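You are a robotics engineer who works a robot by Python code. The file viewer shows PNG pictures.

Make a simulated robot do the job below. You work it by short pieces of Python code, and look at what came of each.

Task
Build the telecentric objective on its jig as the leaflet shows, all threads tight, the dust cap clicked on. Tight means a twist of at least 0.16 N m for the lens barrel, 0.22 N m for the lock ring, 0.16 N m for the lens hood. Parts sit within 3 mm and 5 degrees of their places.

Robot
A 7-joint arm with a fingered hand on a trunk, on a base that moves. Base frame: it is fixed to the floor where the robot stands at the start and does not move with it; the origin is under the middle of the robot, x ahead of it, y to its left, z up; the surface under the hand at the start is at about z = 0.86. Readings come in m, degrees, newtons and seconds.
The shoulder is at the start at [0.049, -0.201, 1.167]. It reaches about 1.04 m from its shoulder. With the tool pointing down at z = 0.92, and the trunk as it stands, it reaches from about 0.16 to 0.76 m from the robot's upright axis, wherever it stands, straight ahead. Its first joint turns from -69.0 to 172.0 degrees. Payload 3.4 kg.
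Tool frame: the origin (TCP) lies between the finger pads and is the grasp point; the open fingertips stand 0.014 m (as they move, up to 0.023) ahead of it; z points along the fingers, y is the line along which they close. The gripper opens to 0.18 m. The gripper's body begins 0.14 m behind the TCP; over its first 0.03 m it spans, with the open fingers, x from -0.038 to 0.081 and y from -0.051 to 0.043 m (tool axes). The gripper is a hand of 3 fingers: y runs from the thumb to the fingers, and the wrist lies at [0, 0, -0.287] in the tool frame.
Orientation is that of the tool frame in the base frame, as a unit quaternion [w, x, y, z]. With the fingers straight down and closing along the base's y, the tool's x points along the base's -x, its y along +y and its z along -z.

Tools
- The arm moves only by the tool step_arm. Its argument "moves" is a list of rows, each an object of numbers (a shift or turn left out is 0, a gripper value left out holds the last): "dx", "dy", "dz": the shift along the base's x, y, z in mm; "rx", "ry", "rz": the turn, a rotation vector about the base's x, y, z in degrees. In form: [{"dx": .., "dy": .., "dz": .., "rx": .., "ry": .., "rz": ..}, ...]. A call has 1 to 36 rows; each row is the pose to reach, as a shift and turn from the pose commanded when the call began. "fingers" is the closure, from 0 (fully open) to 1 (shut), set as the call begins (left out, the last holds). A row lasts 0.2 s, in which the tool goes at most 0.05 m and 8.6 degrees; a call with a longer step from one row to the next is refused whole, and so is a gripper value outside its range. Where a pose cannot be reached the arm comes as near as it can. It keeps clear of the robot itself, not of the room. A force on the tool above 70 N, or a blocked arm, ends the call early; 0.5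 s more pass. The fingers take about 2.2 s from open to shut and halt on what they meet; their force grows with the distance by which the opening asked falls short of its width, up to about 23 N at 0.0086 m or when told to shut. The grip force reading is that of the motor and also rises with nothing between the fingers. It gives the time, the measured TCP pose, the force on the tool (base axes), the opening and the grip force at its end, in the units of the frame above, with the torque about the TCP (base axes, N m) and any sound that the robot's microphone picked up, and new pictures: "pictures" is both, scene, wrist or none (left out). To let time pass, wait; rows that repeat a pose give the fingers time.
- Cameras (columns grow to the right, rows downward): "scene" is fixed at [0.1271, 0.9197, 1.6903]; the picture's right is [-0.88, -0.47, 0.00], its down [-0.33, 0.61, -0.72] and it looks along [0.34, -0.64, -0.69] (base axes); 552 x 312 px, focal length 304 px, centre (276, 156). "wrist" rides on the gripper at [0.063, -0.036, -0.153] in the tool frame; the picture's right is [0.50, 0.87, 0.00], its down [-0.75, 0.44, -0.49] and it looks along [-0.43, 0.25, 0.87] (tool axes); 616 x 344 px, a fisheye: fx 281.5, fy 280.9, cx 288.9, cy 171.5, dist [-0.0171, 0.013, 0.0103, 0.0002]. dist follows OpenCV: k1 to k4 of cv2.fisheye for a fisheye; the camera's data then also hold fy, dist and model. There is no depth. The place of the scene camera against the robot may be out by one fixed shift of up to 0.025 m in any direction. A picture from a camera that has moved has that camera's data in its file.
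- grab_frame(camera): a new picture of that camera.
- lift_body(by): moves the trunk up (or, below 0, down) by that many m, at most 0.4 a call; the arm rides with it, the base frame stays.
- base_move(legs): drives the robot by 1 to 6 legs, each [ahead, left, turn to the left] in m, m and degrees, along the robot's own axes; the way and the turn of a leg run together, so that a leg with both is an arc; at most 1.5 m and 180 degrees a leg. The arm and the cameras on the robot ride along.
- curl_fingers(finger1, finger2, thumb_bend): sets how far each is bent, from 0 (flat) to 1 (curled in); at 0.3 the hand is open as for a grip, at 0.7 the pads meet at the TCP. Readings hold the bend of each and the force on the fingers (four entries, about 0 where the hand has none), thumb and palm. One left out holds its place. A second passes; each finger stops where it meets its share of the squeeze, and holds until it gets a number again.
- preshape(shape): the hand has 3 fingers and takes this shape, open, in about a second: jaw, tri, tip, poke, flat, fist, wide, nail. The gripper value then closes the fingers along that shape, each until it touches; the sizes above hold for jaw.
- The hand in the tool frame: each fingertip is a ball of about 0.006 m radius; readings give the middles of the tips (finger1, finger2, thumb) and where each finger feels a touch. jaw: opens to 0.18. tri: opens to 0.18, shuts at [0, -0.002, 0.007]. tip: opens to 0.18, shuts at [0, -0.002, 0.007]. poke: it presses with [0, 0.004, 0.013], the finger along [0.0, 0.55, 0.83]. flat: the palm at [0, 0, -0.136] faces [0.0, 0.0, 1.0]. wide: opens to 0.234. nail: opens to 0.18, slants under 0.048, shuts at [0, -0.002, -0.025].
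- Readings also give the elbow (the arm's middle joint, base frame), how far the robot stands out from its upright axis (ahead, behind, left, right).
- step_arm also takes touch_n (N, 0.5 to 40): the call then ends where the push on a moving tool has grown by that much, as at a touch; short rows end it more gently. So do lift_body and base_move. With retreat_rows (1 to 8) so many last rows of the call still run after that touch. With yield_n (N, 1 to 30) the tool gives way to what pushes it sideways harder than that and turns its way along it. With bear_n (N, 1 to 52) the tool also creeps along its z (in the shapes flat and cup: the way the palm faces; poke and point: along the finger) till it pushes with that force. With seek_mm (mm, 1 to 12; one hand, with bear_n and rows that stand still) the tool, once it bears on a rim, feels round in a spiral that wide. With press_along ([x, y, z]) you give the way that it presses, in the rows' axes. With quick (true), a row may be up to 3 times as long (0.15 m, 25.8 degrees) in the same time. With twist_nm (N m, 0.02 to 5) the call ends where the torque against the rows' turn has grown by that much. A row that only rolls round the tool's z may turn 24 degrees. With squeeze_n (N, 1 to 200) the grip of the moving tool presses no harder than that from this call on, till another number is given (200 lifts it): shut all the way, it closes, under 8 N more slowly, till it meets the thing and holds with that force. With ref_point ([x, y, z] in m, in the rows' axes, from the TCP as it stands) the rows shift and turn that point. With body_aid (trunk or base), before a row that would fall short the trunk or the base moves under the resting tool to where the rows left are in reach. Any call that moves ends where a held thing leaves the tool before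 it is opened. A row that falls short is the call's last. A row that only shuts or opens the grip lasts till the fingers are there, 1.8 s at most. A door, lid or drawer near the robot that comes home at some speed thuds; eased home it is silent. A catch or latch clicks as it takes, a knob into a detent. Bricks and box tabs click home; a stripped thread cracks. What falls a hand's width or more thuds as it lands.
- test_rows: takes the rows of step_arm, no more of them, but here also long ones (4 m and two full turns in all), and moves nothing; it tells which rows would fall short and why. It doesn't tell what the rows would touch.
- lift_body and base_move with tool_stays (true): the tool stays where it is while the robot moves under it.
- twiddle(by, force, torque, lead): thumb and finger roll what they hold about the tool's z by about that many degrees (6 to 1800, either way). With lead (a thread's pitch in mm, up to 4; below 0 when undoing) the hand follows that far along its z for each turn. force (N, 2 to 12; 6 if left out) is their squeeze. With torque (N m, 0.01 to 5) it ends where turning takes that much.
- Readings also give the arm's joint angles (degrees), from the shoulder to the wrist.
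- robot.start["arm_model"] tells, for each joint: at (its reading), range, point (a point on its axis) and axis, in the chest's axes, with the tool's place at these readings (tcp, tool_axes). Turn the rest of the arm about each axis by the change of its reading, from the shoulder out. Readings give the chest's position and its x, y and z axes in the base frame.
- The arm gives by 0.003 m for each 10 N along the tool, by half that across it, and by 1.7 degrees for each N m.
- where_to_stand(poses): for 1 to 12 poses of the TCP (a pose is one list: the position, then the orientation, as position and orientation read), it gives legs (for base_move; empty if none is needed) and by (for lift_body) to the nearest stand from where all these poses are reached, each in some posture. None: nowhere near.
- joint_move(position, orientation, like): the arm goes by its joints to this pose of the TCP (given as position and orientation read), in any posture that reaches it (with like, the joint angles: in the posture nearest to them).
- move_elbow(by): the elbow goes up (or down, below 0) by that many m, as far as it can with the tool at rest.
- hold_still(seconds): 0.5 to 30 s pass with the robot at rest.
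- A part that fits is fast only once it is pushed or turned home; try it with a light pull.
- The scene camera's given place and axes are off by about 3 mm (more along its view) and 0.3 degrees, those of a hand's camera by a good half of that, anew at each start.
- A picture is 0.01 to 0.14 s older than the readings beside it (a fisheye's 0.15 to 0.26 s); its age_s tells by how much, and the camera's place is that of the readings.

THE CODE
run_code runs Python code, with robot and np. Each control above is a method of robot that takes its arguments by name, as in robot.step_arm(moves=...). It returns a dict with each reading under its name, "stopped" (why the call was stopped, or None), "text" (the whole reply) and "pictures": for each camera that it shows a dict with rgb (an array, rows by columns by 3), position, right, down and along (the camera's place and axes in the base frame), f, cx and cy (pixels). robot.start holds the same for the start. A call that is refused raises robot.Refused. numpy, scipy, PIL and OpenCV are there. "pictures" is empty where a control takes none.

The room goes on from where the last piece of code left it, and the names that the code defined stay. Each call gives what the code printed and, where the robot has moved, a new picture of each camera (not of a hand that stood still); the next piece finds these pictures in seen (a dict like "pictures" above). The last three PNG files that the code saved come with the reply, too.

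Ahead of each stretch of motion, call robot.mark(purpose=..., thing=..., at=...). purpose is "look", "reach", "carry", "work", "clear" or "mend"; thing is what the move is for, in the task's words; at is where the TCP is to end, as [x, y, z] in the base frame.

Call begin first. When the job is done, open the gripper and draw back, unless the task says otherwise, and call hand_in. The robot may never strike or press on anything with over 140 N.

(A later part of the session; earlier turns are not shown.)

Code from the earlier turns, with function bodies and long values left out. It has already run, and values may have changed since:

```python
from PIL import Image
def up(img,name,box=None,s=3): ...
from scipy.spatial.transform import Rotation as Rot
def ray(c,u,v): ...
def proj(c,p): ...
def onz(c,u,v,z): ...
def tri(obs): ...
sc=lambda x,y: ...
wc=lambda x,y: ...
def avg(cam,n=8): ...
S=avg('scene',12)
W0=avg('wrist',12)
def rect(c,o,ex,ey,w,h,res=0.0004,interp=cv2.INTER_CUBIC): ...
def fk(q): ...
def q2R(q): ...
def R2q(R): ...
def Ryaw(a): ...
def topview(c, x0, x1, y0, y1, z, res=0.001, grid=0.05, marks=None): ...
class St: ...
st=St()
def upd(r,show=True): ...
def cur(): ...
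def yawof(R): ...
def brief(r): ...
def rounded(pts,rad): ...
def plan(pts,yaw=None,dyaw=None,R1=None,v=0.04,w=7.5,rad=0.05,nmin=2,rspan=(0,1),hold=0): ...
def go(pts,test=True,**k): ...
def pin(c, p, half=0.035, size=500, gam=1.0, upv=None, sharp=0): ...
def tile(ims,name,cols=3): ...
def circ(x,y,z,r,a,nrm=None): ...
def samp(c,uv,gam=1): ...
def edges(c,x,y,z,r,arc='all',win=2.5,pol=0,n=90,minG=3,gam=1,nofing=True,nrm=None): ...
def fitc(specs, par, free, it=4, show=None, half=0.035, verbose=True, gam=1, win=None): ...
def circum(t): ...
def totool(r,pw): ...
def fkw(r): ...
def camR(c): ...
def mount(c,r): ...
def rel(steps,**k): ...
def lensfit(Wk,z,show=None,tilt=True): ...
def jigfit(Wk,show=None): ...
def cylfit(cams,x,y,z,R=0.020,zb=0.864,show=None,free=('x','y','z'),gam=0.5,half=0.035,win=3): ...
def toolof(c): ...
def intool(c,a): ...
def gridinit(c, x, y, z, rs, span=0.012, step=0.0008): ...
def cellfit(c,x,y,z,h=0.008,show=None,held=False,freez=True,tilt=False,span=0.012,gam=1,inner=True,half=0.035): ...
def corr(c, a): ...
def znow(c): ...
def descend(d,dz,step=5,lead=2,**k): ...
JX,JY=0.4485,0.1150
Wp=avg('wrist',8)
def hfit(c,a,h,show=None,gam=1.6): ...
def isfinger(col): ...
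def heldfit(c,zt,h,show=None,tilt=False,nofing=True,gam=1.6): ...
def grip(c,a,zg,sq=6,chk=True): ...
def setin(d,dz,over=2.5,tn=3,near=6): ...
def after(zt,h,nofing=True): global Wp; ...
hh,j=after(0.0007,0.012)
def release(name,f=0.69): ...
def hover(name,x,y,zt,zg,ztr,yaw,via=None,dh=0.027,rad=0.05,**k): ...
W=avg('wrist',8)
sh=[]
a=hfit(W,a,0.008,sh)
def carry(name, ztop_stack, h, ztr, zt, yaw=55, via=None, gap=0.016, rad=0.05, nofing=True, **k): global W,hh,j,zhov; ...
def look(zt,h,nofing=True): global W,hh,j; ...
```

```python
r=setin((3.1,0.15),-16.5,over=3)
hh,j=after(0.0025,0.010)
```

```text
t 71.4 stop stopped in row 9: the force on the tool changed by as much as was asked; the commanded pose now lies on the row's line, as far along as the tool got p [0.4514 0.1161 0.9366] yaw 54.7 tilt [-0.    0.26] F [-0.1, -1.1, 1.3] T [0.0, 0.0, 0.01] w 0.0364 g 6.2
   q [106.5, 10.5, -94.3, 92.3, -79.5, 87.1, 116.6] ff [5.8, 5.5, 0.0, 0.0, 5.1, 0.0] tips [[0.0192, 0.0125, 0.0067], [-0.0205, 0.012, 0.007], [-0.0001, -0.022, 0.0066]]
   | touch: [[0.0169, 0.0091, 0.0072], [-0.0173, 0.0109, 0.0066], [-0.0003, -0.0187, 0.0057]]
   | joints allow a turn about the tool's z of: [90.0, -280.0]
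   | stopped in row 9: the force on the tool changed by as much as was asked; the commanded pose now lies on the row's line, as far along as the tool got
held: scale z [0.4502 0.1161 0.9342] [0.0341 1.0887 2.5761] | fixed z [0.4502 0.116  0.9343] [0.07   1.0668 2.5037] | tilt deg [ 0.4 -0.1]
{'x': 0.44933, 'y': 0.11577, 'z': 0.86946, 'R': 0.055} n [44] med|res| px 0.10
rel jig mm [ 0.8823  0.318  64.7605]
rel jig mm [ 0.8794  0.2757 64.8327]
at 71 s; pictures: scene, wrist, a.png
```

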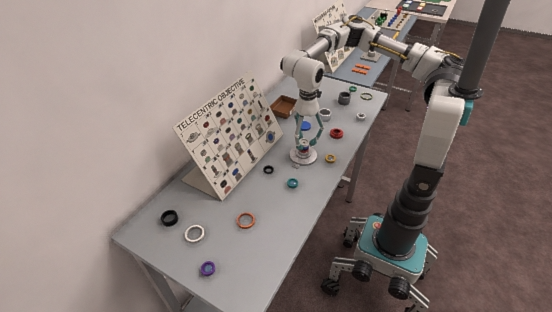

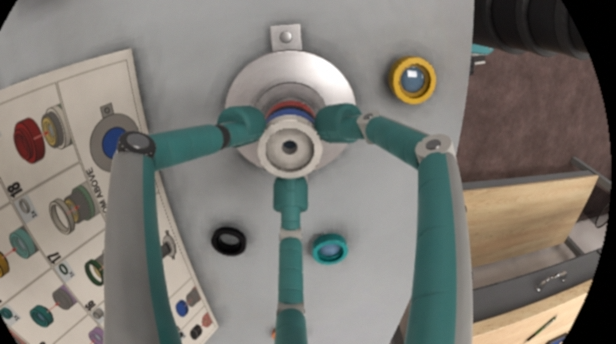

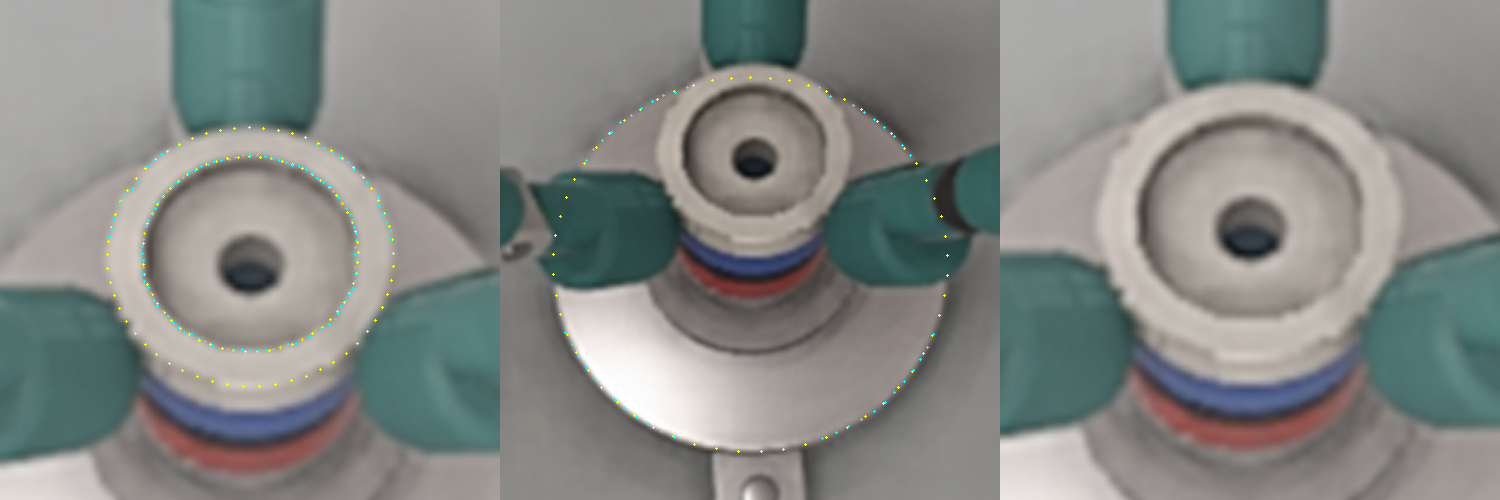

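```python
PICS={}
def pickfit(name,x,y,z,h,nofing=True):
    global W,a
    W=avg('wrist',8);PICS[name]=W;sh=[]
    x,y=gridinit(W,x,y,z,[(0.020,0,-85,85),(0.020,-h,120,240),(0.0151,0,0,360)],0.012)
    sp=[dict(c=W,r='R',arc='far',gam=1.6,minG=1,nofing=nofing),dict(c=W,r='ri',pol=1,gam=1.6,minG=0.3,nofing=nofing)]
    a=fitc(sp,dict(x=x,y=y,z=z,R=0.02,ri=0.0151,h=h),['x','y','z'],it=6,verbose=False)
    a=fitc(sp+[dict(c=W,r='R',z=lambda p:p['z']-p['h'],arc=[(135,225)],gam=1.6,minG=1,win=1.8,nofing=nofing)],a,['x','y','z','h'],it=5,show=sh)
    print(intool(W,a)*1000,toolof(W)[0])
    sh.append(pin(W,(a['x'],a['y'],a['z']),0.035,sharp=1)[0]);tile(sh,'a.png',2)
release('white aperture stop')
r=hover('green lens',0.429,-0.447,0.874,0.876,0.995,30,test=False)
pickfit('green',0.429,-0.447,0.874,0.011,nofing=False)
```

```text
t 78.4 stop None p [ 0.4285 -0.4488  0.9007] yaw 30.1 tilt [-0.35 -0.45] F [0.2, -0.4, 0.0] T [-0.02, -0.03, -0.02] w 0.0547 g 0.0
   q [104.0, 86.8, -94.5, 105.2, -89.2, 94.1, 78.2] ff [0.1, 0.0, 0.0, 0.0, 0.0, 0.1] tips [[0.0296, 0.0171, 0.007], [-0.0287, 0.0167, 0.0068], [0.0, -0.0341, 0.0075]]
   | mean force: [0.03, 0.09, 0.01]
   | joints allow a turn about the tool's z of: [90.0, -250.0]
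{'x': 0.4284, 'y': -0.44783, 'z': 0.87437, 'R': 0.02, 'ri': 0.0151, 'h': 0.01207} n [42, 90, 23] med|res| px 0.10
[ 0.4202  0.0933 25.4632] [ 0.429  -0.4475  0.8998]
at 78 s; pictures: scene, wrist, a.png
```

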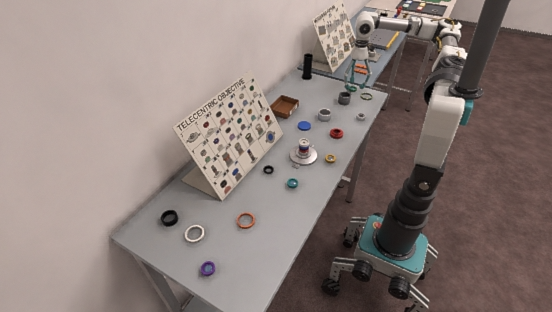

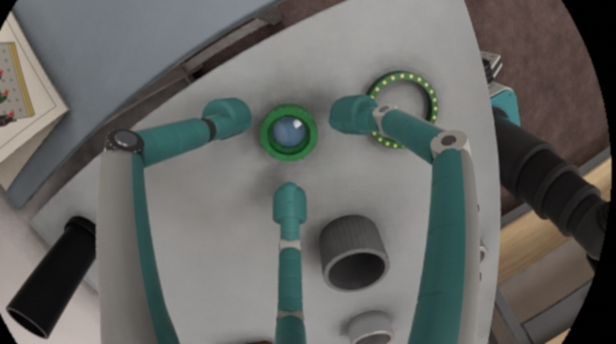

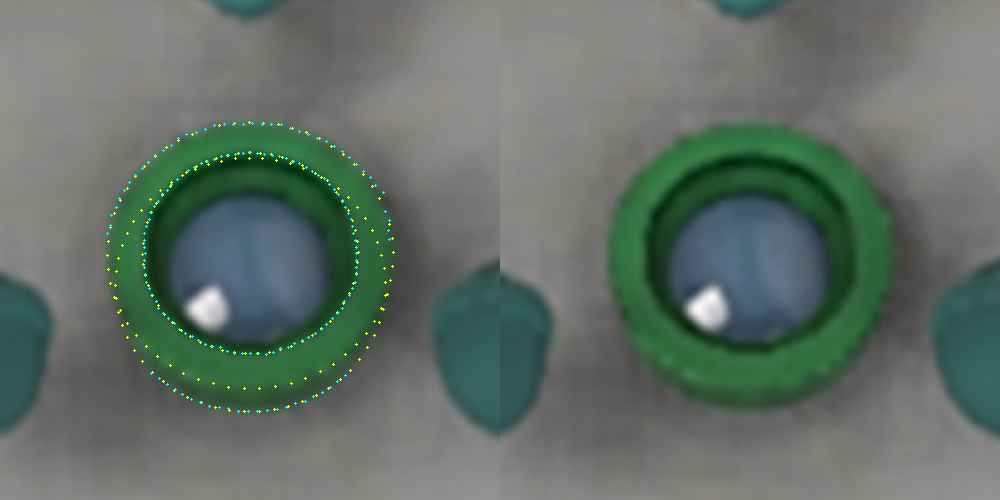

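```python
_plan0=plan
def plan(pts,yaw=None,dyaw=None,R1=None,**k):
    # orientation readings are noisy: take out only half of the tilt that they show
    if R1 is None:
        p0,R0=cur();y0=yawof(R0)
        if dyaw is None: dyaw=0 if yaw is None else (yaw-y0+180)%360-180
        Ra=Rot.from_euler('z',dyaw,degrees=True).as_matrix()@R0
        t=Rot.from_matrix(Ryaw(y0+dyaw)@Ra.T).as_rotvec()
        R1=Rot.from_rotvec(t*0.5).as_matrix()@Ra
    return _plan0(pts,yaw=yaw,dyaw=dyaw,R1=R1,**k)
JX,JY=0.4495,0.1152
if grip(W,a,0.8767):
    carry('green lens',0.9345,0.012,0.995,0.001,nofing=False)
```

```text
corr [-0.8498 -0.9654]
t 79.9 stop None p [ 0.4274 -0.4493  0.8768] yaw 30.1 tilt [-0.35 -0.45] F [-0.3, -0.4, -0.3] T [0.01, -0.02, 0.02] w 0.0547 g 0.1
   q [101.7, 87.1, -95.5, 105.4, -90.3, 90.9, 78.2] ff [0.0, 0.1, 0.0, 0.1, 0.0, 0.0] tips [[0.0296, 0.0171, 0.007], [-0.0287, 0.0167, 0.0068], [0.0, -0.0341, 0.0075]]
   | joints allow a turn about the tool's z of: [90.0, -250.0]
still there? 0.73
t 81.4 stop None p [ 0.4274 -0.4493  0.8765] yaw 30.1 tilt [-0.35 -0.45] F [-0.2, 0.0, -0.6] T [0.02, -0.02, -0.03] w 0.0349 g 6.4
   q [101.7, 87.1, -95.6, 105.4, -90.3, 90.8, 78.2] ff [5.5, 5.6, 0.0, 0.1, 5.5, 0.0] tips [[0.0227, 0.0117, 0.0068], [-0.0225, 0.013, 0.0068], [0.0, -0.0208, 0.0075]]
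   | mean force: [0.05, -0.06, 0.06]
   | touch: [[0.018, 0.012, 0.0065], [-0.0177, 0.0113, 0.0073], [-0.001, -0.0163, 0.0069]]
   | joints allow a turn about the tool's z of: [90.0, -250.0]
t 87.1 stop None p [0.4497 0.1146 0.9644] yaw 54.9 tilt [ 0.05 -0.1 ] F [0.1, -0.9, 0.6] T [0.0, 0.03, -0.01] w 0.0352 g 5.5
   q [108.3, 10.4, -92.7, 91.7, -77.7, 89.4, 116.1] ff [5.6, 6.4, 0.1, 0.1, 4.8, 0.0] tips [[0.0211, 0.014, 0.007], [-0.0225, 0.013, 0.0068], [0.0, -0.0208, 0.0075]]
   | mean force: [-0.05, 0.03, -0.64]
   | touch: [[0.0182, 0.0122, 0.0068], [-0.0179, 0.0122, 0.0072], [0.0, -0.0166, 0.0063]]
   | joints allow a turn about the tool's z of: [60.0, -280.0]
held: scale z [0.4464 0.1163 0.9646] [0.1952 4.4449 1.1201] | fixed z [0.4464 0.1163 0.9647] [0.2465 4.4076 0.9901] | tilt deg [-1.   0.7]
tips (array([-0.0005,  0.0033]), np.float64(0.02408348303839378))
{'x': 0.44963, 'y': 0.11525, 'z': 0.86999, 'R': 0.055} n [29] med|res| px 0.10
rel jig mm [-3.2584  1.0768 94.5794]
rel jig mm [-3.2578  1.0134 94.7093]
at 87 s; pictures: scene, wrist, a.png
```

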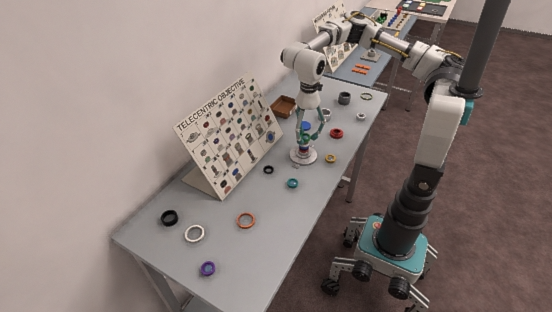

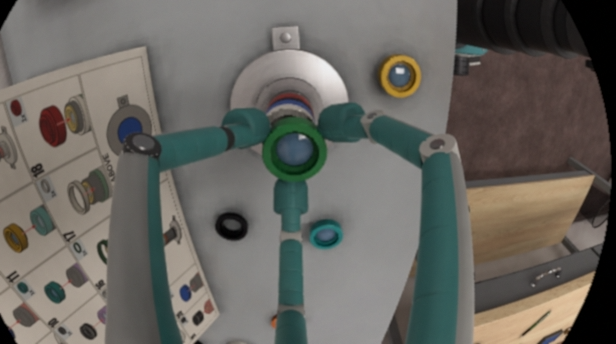

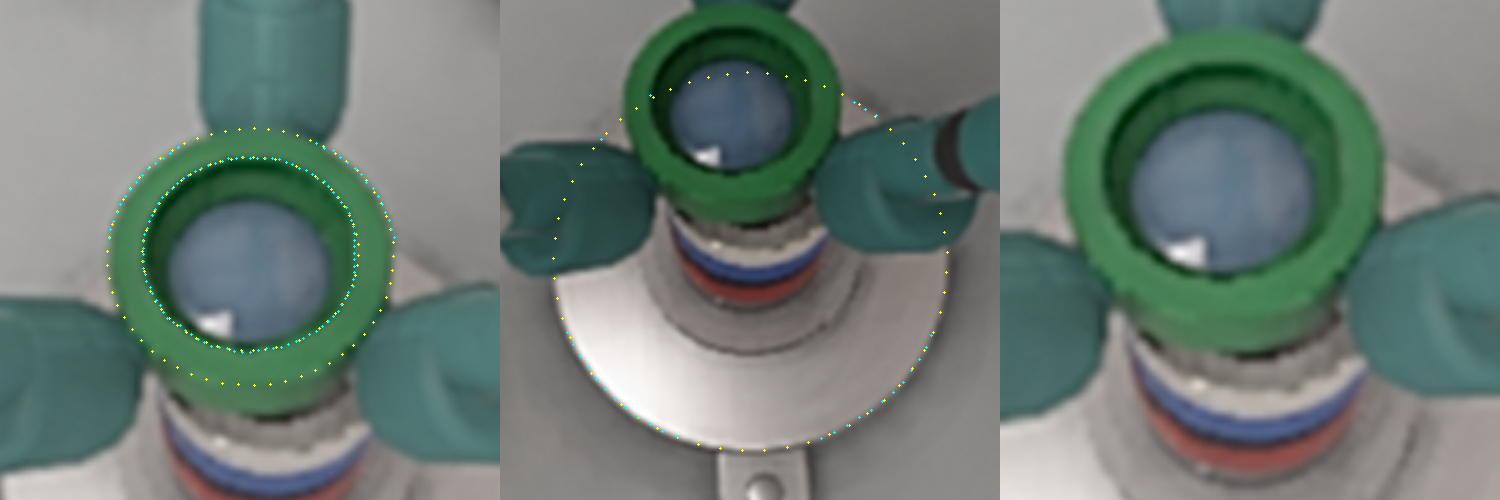

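```python
def bandfit(c,j,dz,off=(0,0),show=None,arc=(140,220),win=2,nofing=False):
    t=fitc([dict(c=c,r='R',arc=[arc],win=win,gam=1.6,minG=1,nofing=nofing)],dict(x=j['x']+off[0]/1000,y=j['y']+off[1]/1000,z=j['z']+dz/1000,R=0.020),['x','y'],it=6,show=show,verbose=False,gam=0.7)
    o=np.array([t['x']-j['x'],t['y']-j['y']])*1000;print('band at',dz,'rel jig',o);return o
sh=[]
for dz in (24,35,54.5): o=bandfit(W,j,dz,show=sh)
tile(sh,'b.png')
tgt=0.5*(o+np.array([0.7,0.2]))
d=tgt-np.array([-3.26,1.05]);print(d)
if abs(o-np.array([0.7,0.2])).max()<1.3:
    r=setin(d,64.8+12-94.6,over=2.5)
    hh,j=after(0.001,0.012,nofing=False)
```

```text
band at 24 rel jig [ 0.0298 -0.6892]
band at 35 rel jig [-1.9742  1.7217]
band at 54.5 rel jig [0.8774 0.0797]
[ 4.0487 -0.9102]
t 89.3 stop None p [0.4545 0.1139 0.9447] yaw 54.9 tilt [ 0.05 -0.1 ] F [-0.2, -1.0, 2.8] T [0.01, 0.08, 0.02] w 0.0314 g 5.8
   q [106.7, 10.5, -93.9, 91.6, -79.2, 88.1, 115.7] ff [6.6, 4.9, 0.0, 0.1, 4.3, 0.0] tips [[0.0173, 0.0112, 0.0063], [-0.0199, 0.0111, 0.0062], [0.0, -0.0167, 0.0057]]
   | touch: [[0.0179, 0.0114, 0.0074], [-0.0182, 0.0115, 0.0066], [0.0003, -0.0162, 0.0065]]
   | joints allow a turn about the tool's z of: [60.0, -280.0]
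held: scale z [0.4504 0.1166 0.947 ] [-0.0734  4.225  -0.8762] | fixed z [0.4503 0.1177 0.9451] [-0.9117  4.8539  0.9971] | tilt deg [ 0.6 -0.1]
{'x': 0.44861, 'y': 0.11624, 'z': 0.86991, 'R': 0.055} n [38] med|res| px 0.10
rel jig mm [ 1.7544  0.4048 77.1096]
rel jig mm [ 1.723   1.4509 75.2355]
at 89 s; pictures: scene, wrist, b.png, a.png
```

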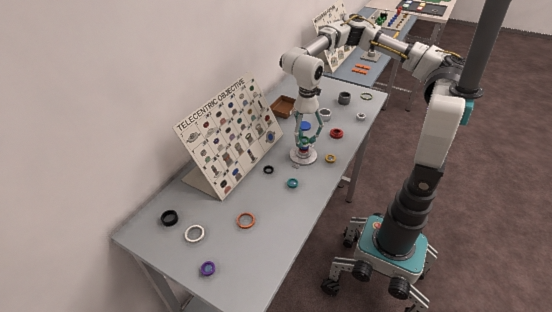

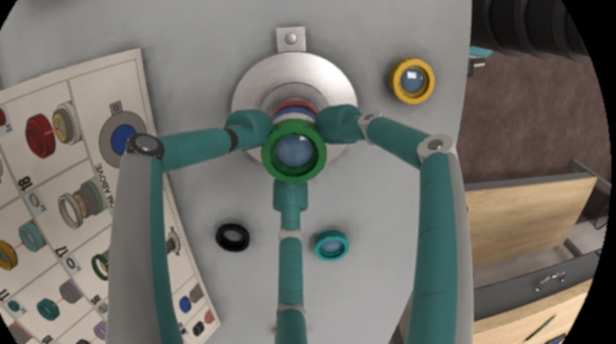

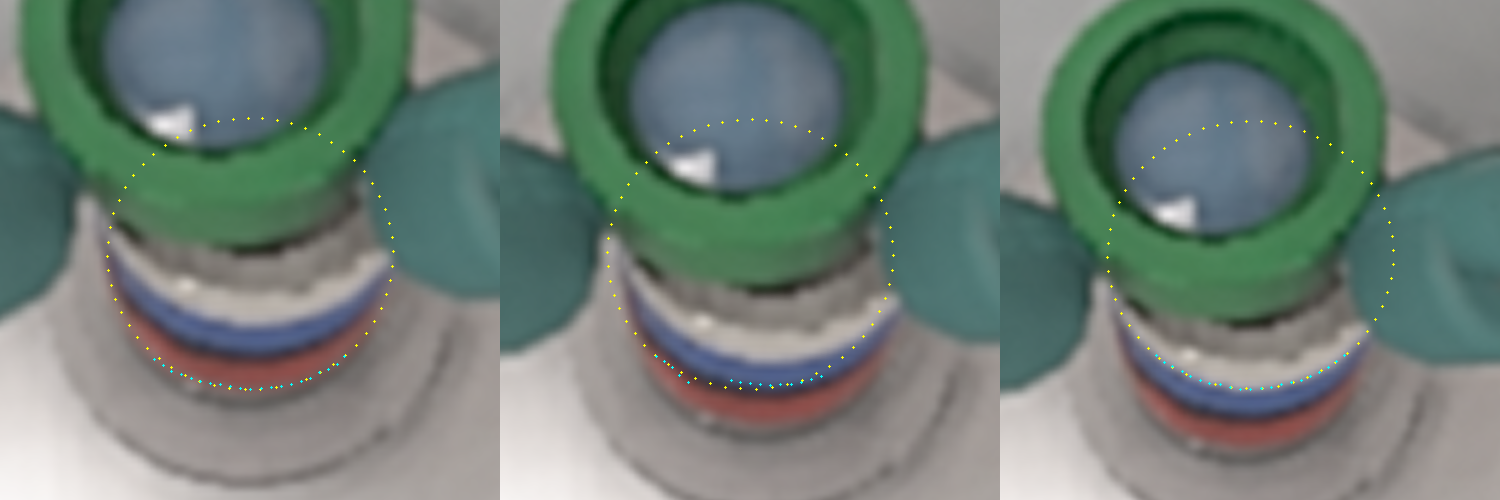

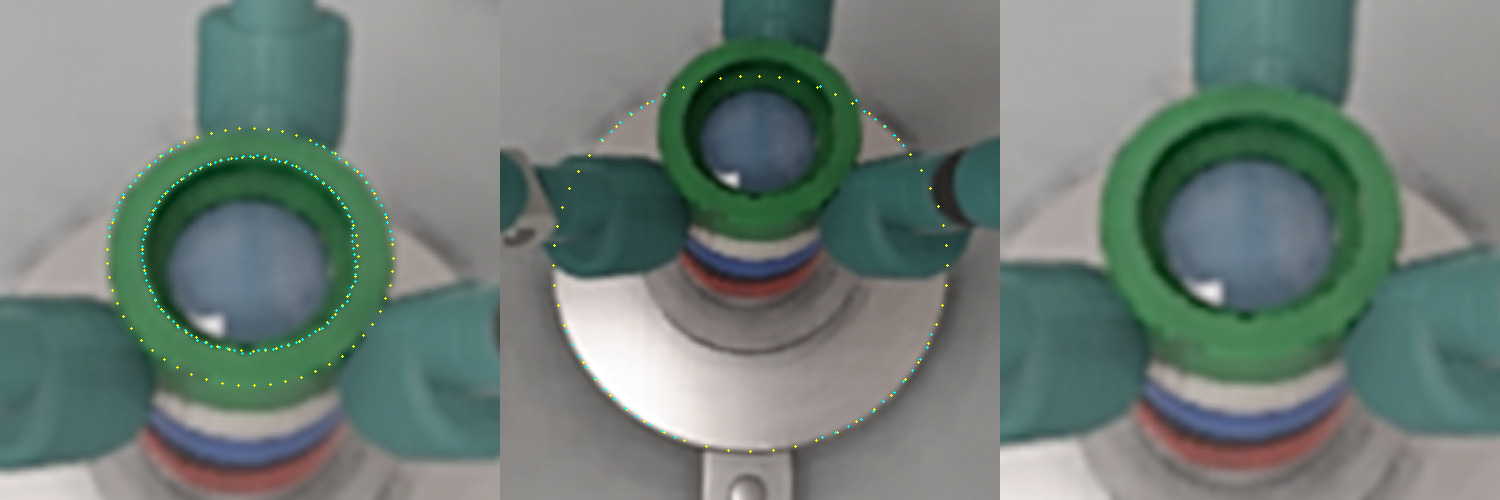

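```python
robot.mark(purpose='work',thing='green lens',at=[0.4525,0.114,0.9455])
r=rel([(-0.7,-0.1,0.3),(-1.4,-0.2,0.6),(-1.4,-0.2,0.6),(-1.4,-0.2,0.6),(-1.4,-0.2,0.6)])
hh,j=after(-0.0005,0.012,nofing=False)
sh=[]
for dz in (24,54.5,65): o=bandfit(Wp,j,dz,show=sh,win=1.5)
tile(sh,'b.png')
```

```text
t 90.4 stop None p [0.454  0.1141 0.9447] yaw 54.9 tilt [-0.1  -0.05] F [0.0, -0.7, 2.9] T [0.04, 0.03, 0.0] w 0.0305 g 5.9
   q [106.7, 10.5, -93.8, 91.6, -79.2, 88.1, 115.8] ff [6.2, 5.1, 0.1, 0.1, 4.6, 0.1] tips [[0.0173, 0.0112, 0.0063], [-0.0199, 0.0111, 0.0062], [-0.0002, -0.018, 0.0069]]
   | mean force: [0.5, 0.14, 2.34]
   | touch: [[0.0179, 0.0106, 0.0071], [-0.0189, 0.0111, 0.0064], [-0.0003, -0.0159, 0.0057]]
   | joints allow a turn about the tool's z of: [60.0, -280.0]
held: scale z [0.4495 0.1169 0.9469] [ 0.083   4.5381 -0.814 ] | fixed z [0.4495 0.117  0.9466] [-0.0549  4.6329 -0.5013] | tilt deg [-0.5  0.3]
{'x': 0.44895, 'y': 0.1162, 'z': 0.86978, 'R': 0.055} n [34] med|res| px 0.10
rel jig mm [ 0.5192  0.6628 77.1545]
rel jig mm [ 0.521   0.8299 76.8416]
band at 24 rel jig [ 0.5981 -0.0588]
band at 54.5 rel jig [1.0051 0.4921]
band at 65 rel jig [0.241  0.5793]
at 90 s; pictures: scene, wrist, a.png, b.png
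```

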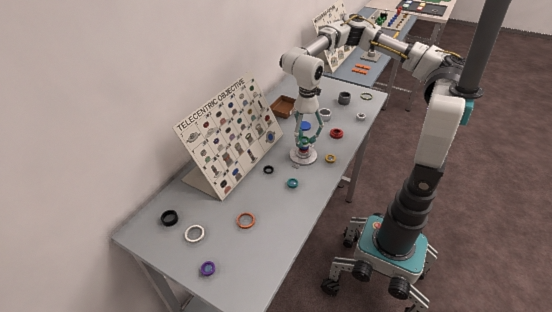

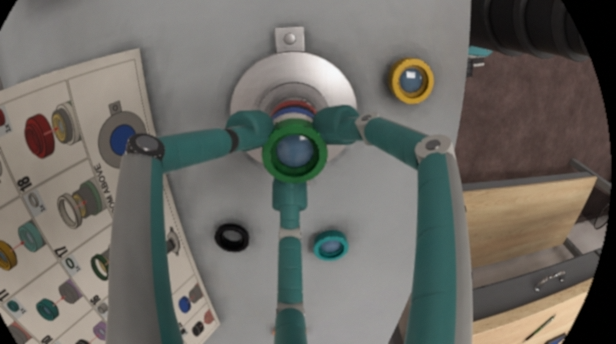

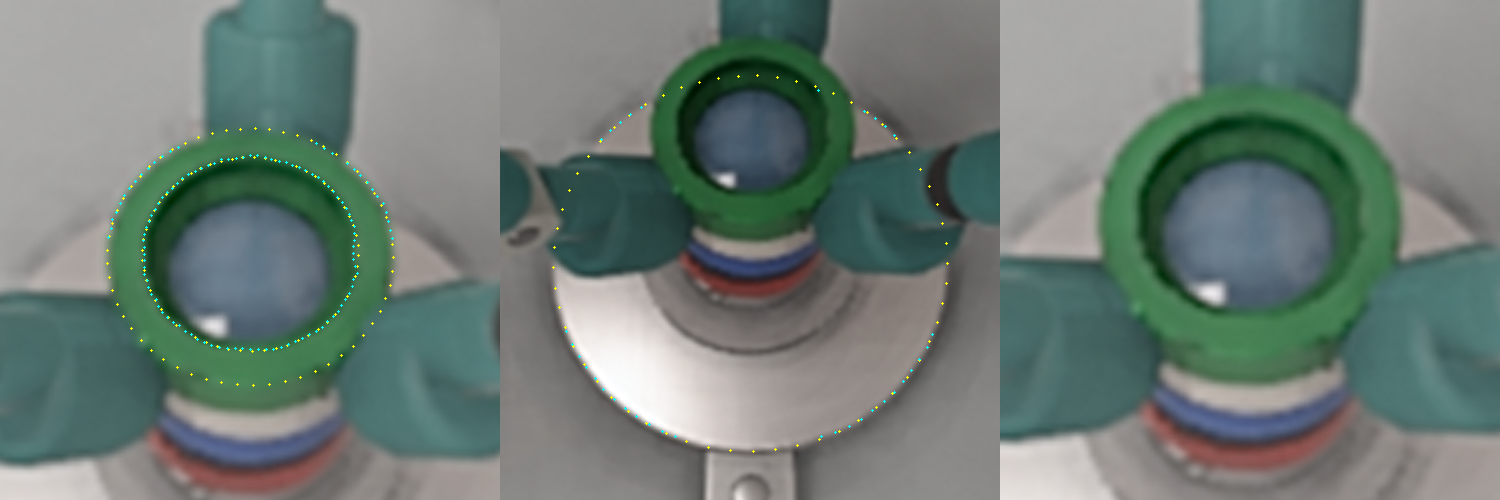

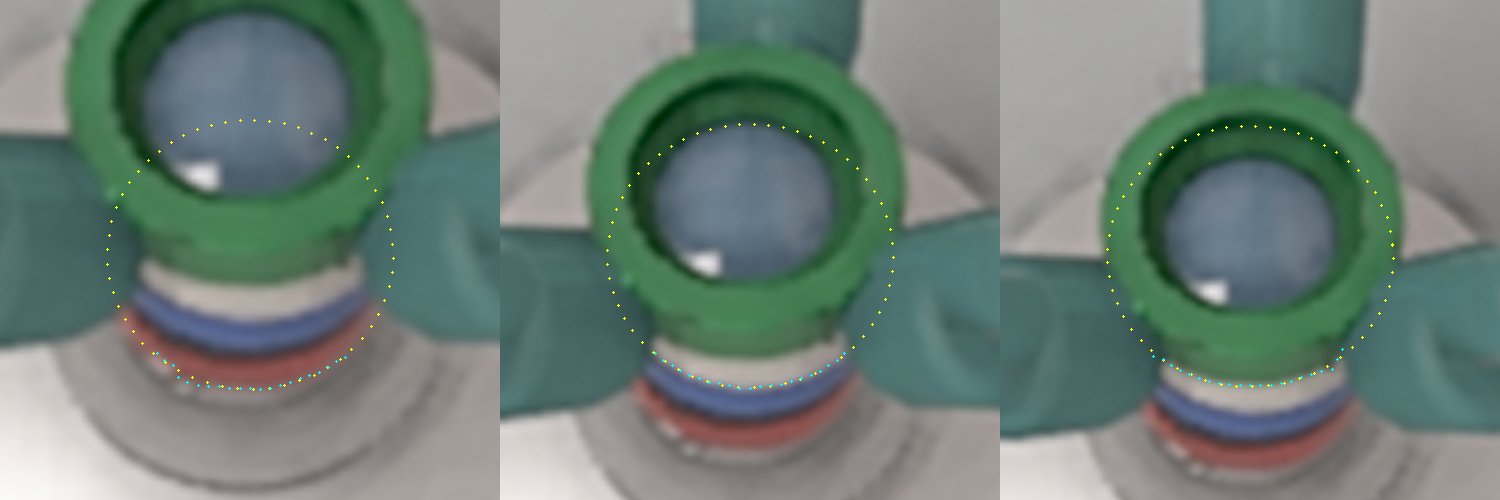

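```python
release('green lens',0.67)
p=cur()[0]
t=go([(p[0],p[1],1.005),(0.318,-0.231,1.005),(0.318,-0.231,0.882)],yaw=55,test='only')
if t['text'].startswith('every'):
    r=hover('silver spacer',0.318,-0.231,0.882,0.881,1.005,55,test=False)
    pickfit('white2',0.318,-0.231,0.882,0.018)
```

```text
test(19 rows): every row is in reach
fingertips at the last pose, as now bent (base frame): [[0.286, -0.246, 0.875], [0.321, -0.196, 0.875], [0.347, -0.251, 0.874]]
t 96.1 stop None p [ 0.3189 -0.2308  0.909 ] yaw 54.9 tilt [ 0.05 -0.1 ] F [-0.2, 0.4, -0.2] T [0.01, 0.0, 0.0] w 0.058 g 0.1
   q [103.8, 72.9, -92.9, 137.0, -85.0, 91.9, 99.3] ff [0.1, 0.0, 0.0, 0.1, 0.0, 0.0] tips [[0.0312, 0.0183, 0.0067], [-0.0318, 0.018, 0.0065], [0.0004, -0.0363, 0.0082]]
   | mean force: [-0.11, -0.03, -0.01]
   | joints allow a turn about the tool's z of: [70.0, -270.0]
{'x': 0.32039, 'y': -0.22865, 'z': 0.88153, 'R': 0.02, 'ri': 0.0151, 'h': 0.019} n [43, 82, 12] med|res| px 0.22
[-2.7568 -0.1561 28.4637] [ 0.3186 -0.2308  0.91  ]
at 96 s; pictures: scene, wrist, a.png
```

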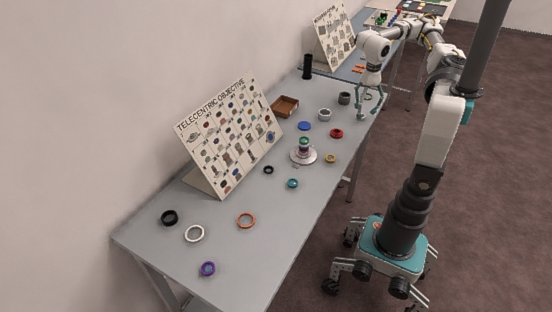

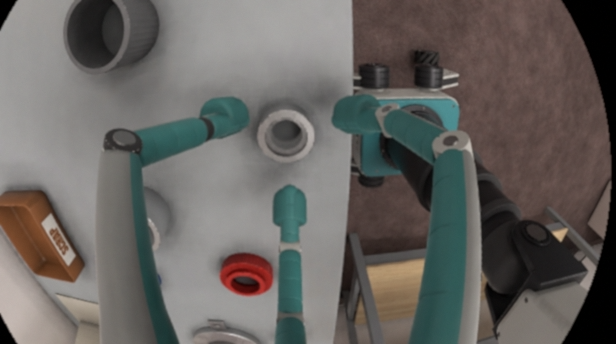

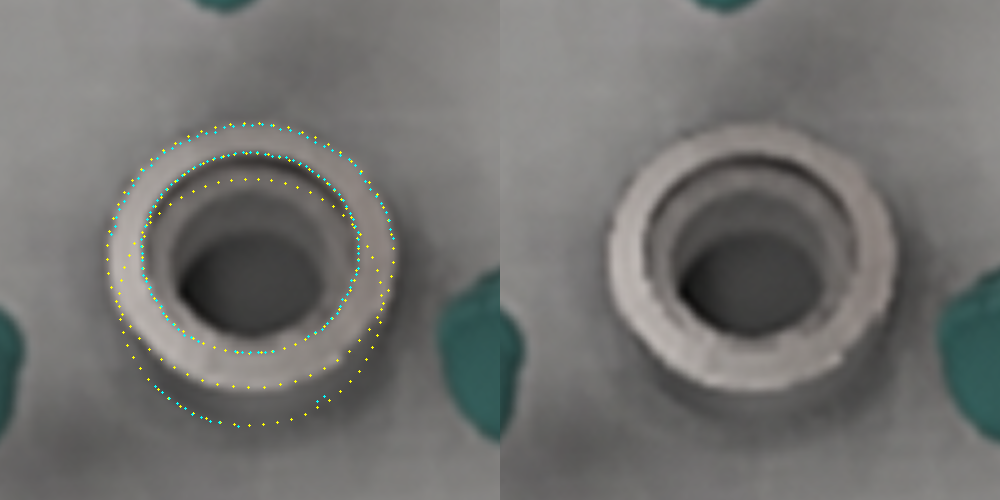

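```python
JX,JY=0.4490,0.1155
if grip(W,a,0.8805):
    carry('silver spacer',0.947,0.018,1.015,-0.001)
    sh=[]
    for dz in (54.5,65): o=bandfit(W,j,dz,show=sh,win=1.5)
    tile(sh,'b.png')
```

```text
corr [1.6632 1.2221]
t 97.8 stop None p [ 0.3188 -0.2309  0.8801] yaw 55.3 tilt [0. 0.] F [0.0, -1.0, -0.3] T [0.0, 0.01, -0.02] w 0.058 g 0.0
   q [100.3, 72.8, -94.6, 136.9, -89.2, 89.2, 98.7] ff [0.0, 0.0, 0.0, 0.0, 0.0, 0.0] tips [[0.0312, 0.0183, 0.0067], [-0.0318, 0.018, 0.0065], [0.0004, -0.0363, 0.0082]]
   | joints allow a turn about the tool's z of: [70.0, -270.0]
still there? 0.59
t 99.3 stop None p [ 0.319  -0.2309  0.88  ] yaw 55.3 tilt [0. 0.] F [0.0, -0.9, -0.4] T [0.02, 0.01, 0.01] w 0.0341 g 4.9
   q [100.3, 72.8, -94.6, 136.9, -89.3, 89.2, 98.8] ff [3.5, 4.0, 0.0, 0.0, 4.3, 0.0] tips [[0.0213, 0.0122, 0.0072], [-0.0215, 0.0134, 0.0073], [-0.0004, -0.0224, 0.0064]]
   | mean force: [-0.26, 0.07, -0.16]
   | touch: [[0.0171, 0.0093, 0.0068], [-0.0174, 0.0111, 0.0076], [-0.0001, -0.0179, 0.0069]]
   | joints allow a turn about the tool's z of: [70.0, -270.0]
t 103.9 stop None p [0.4505 0.1175 0.9792] yaw 54.9 tilt [ 0.15 -0.05] F [-0.6, -0.4, -0.6] T [0.0, -0.02, 0.04] w 0.034 g 6.3
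   q [109.2, 10.1, -91.8, 91.0, -76.7, 90.4, 115.9] ff [4.9, 5.8, 0.1, 0.0, 6.3, 0.0] tips [[0.0198, 0.0121, 0.0068], [-0.0228, 0.0118, 0.0068], [-0.0004, -0.0224, 0.0064]]
   | mean force: [-0.23, 0.02, -0.06]
   | touch: [[0.0166, 0.0092, 0.0071], [-0.0178, 0.0099, 0.0069], [0.0004, -0.0179, 0.0072]]
   | joints allow a turn about the tool's z of: [60.0, -280.0]
held: scale z [0.4482 0.1198 0.9807] [-0.5576  2.5046 -0.3286] | fixed z [0.4482 0.1194 0.9814] [-0.246   2.307  -0.9995] | tilt deg [0.3 1.3]
tips (array([-0.0014,  0.0014]), np.float64(0.023786146663905206))
{'x': 0.44949, 'y': 0.11673, 'z': 0.86851, 'R': 0.055} n [25] med|res| px 0.08
rel jig mm [ -1.3121   3.0891 112.2004]
rel jig mm [ -1.3309   2.7191 112.8704]
band at 54.5 rel jig [0.9813 0.4221]
band at 65 rel jig [0.8399 0.6409]
at 104 s; pictures: scene, wrist, a.png, b.png
```

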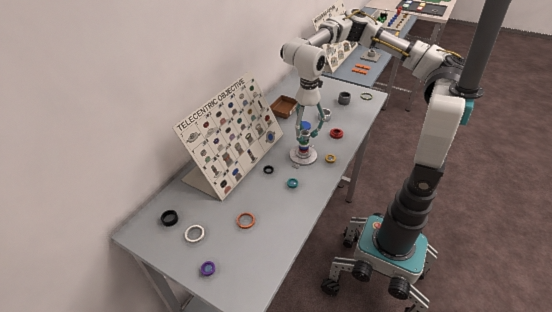

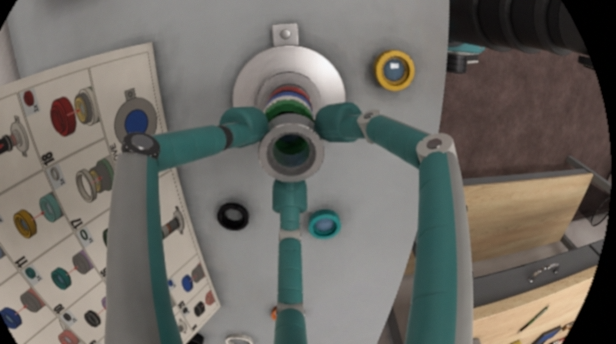

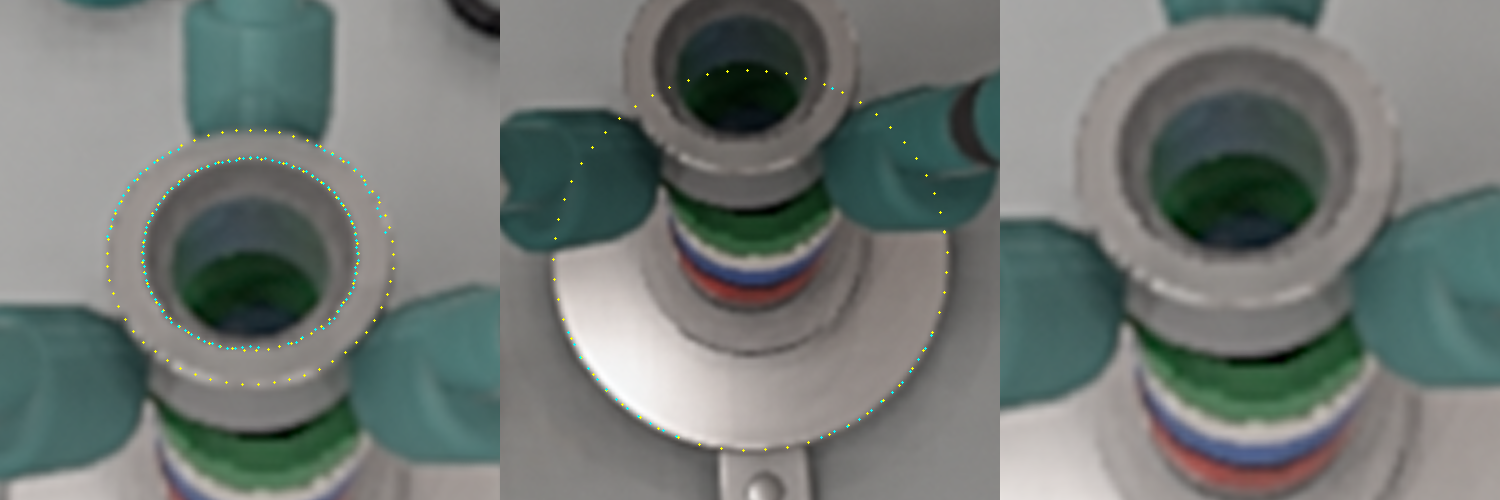

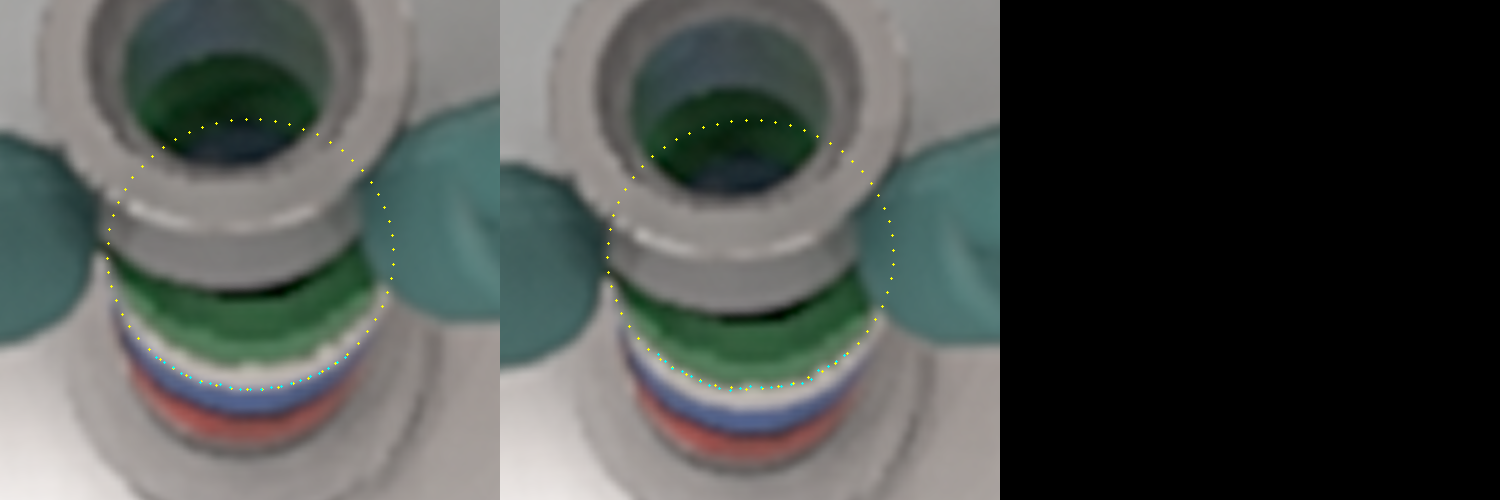

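```python
r=setin((1.3,-2.4),-17.4,over=2.5)
hh,j=after(-0.001,0.018)
sh=[]
for dz in (54.5,65,77): o=bandfit(Wp,j,dz,show=sh,win=1.5)
tile(sh,'b.png')
```

```text
t 106.3 stop stopped in row 8: the force on the tool changed by as much as was asked; the commanded pose now lies on the row's line, as far along as the tool got p [0.4516 0.1143 0.963 ] yaw 54.9 tilt [0.1  0.05] F [-0.7, 0.7, 1.2] T [0.01, 0.0, 0.03] w 0.0339 g 6.1
   q [107.9, 10.6, -92.7, 91.7, -78.0, 89.2, 115.9] ff [4.5, 5.9, 0.0, 0.0, 6.0, 0.0] tips [[0.0208, 0.0117, 0.0075], [-0.0228, 0.0118, 0.0068], [-0.0004, -0.0224, 0.0064]]
   | touch: [[0.0168, 0.0098, 0.0071], [-0.018, 0.0097, 0.0074], [-0.0004, -0.0177, 0.0072]]
   | joints allow a turn about the tool's z of: [60.0, -280.0]
   | stopped in row 8: the force on the tool changed by as much as was asked; the commanded pose now lies on the row's line, as far along as the tool got
held: scale z [0.4485 0.1163 0.9649] [-0.4826  2.484  -1.    ] | fixed z [0.4485 0.1163 0.9649] [-0.4864  2.4881 -0.9992] | tilt deg [-0.2  0.9]
{'x': 0.44833, 'y': 0.11623, 'z': 0.86943, 'R': 0.055} n [32] med|res| px 0.10
rel jig mm [ 0.1559  0.1114 95.4499]
rel jig mm [ 0.1548  0.1167 95.449 ]
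band at 54.5 rel jig [0.6755 0.3572]
band at 65 rel jig [0.4667 0.1376]
band at 77 rel jig [0.0507 0.1073]
at 106 s; pictures: scene, wrist, a.png, b.png
```

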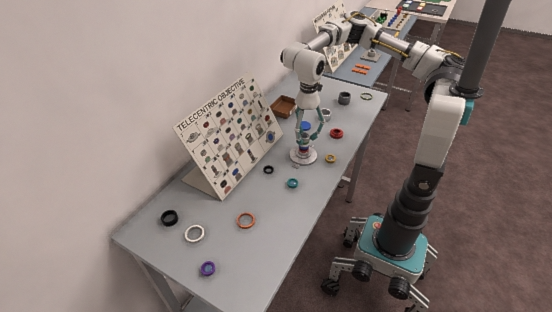

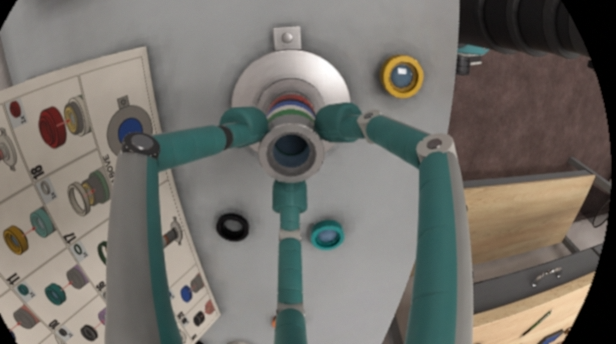

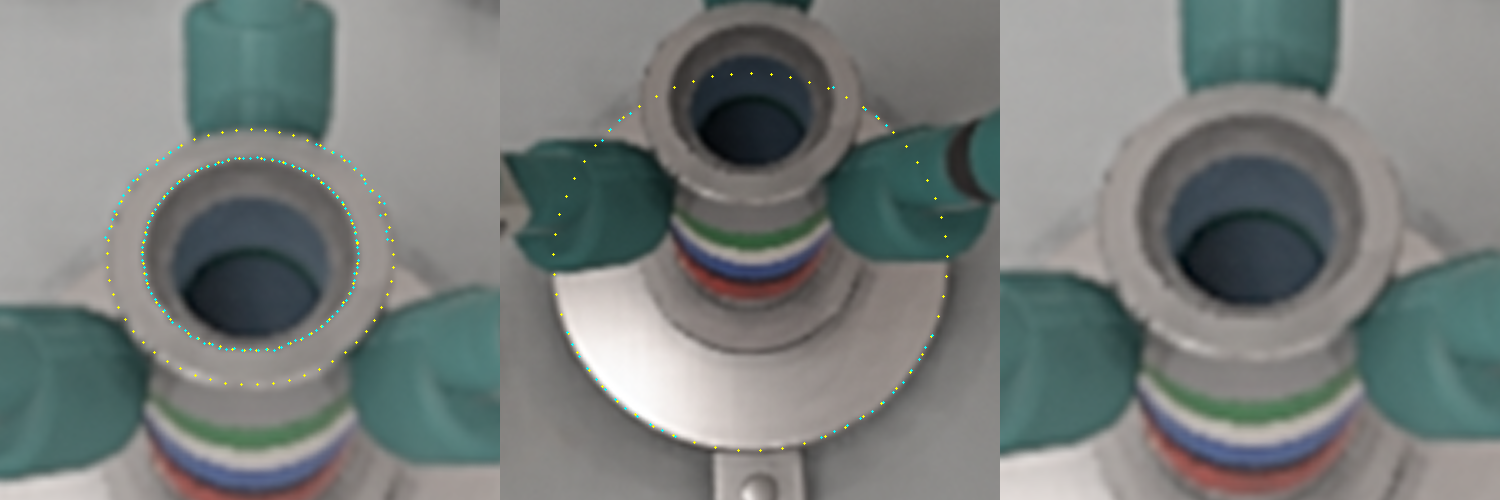

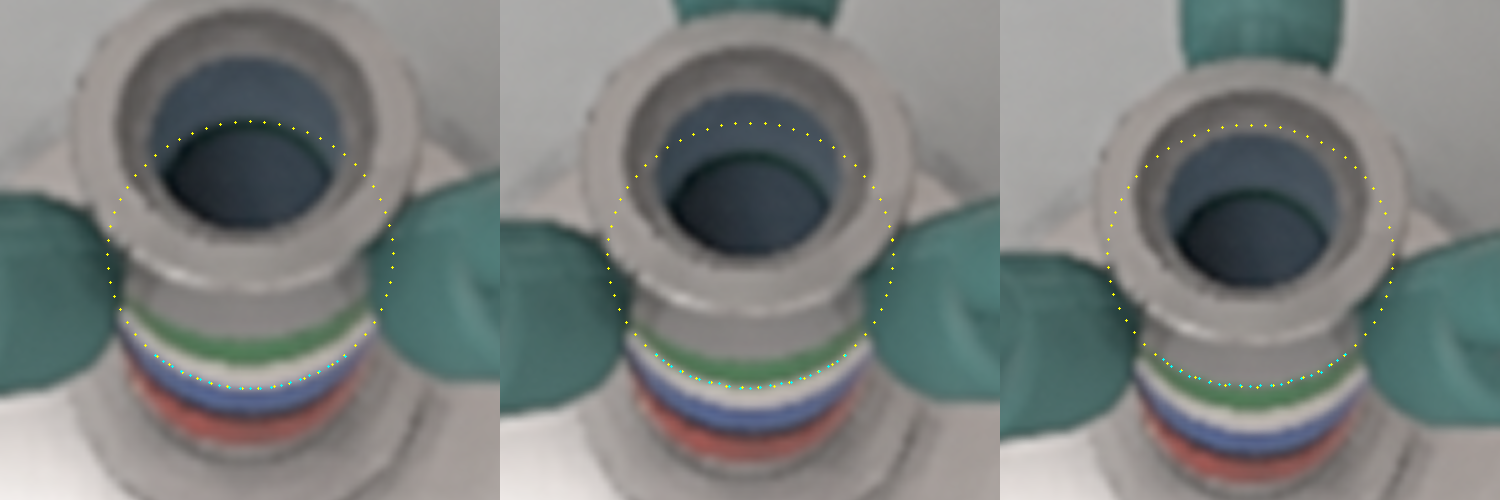

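```python
Image.fromarray(topview(Wp,-0.6,0.9,-0.3,1.5,0.0,0.0016,0.1)).save('a.png')
Image.fromarray(topview(S,-0.6,0.9,-0.7,1.1,0.0,0.0016,0.1)).save('b.png')
up(Wp['rgb'],'c.png',(400,0,616,344),3)
print(st.r['stands out'],st.r['robot x, y, heading'],st.r['elbow'],st.r['trunk travel left (down, up)'])
```

```text
[0.559, 0.255, 0.238, 0.303] [0.0006, -0.0024, 0.1] [0.424, -0.2408, 1.2471] [-0.277, 0.266]
at 106 s; pictures: a.png, b.png, c.png
```

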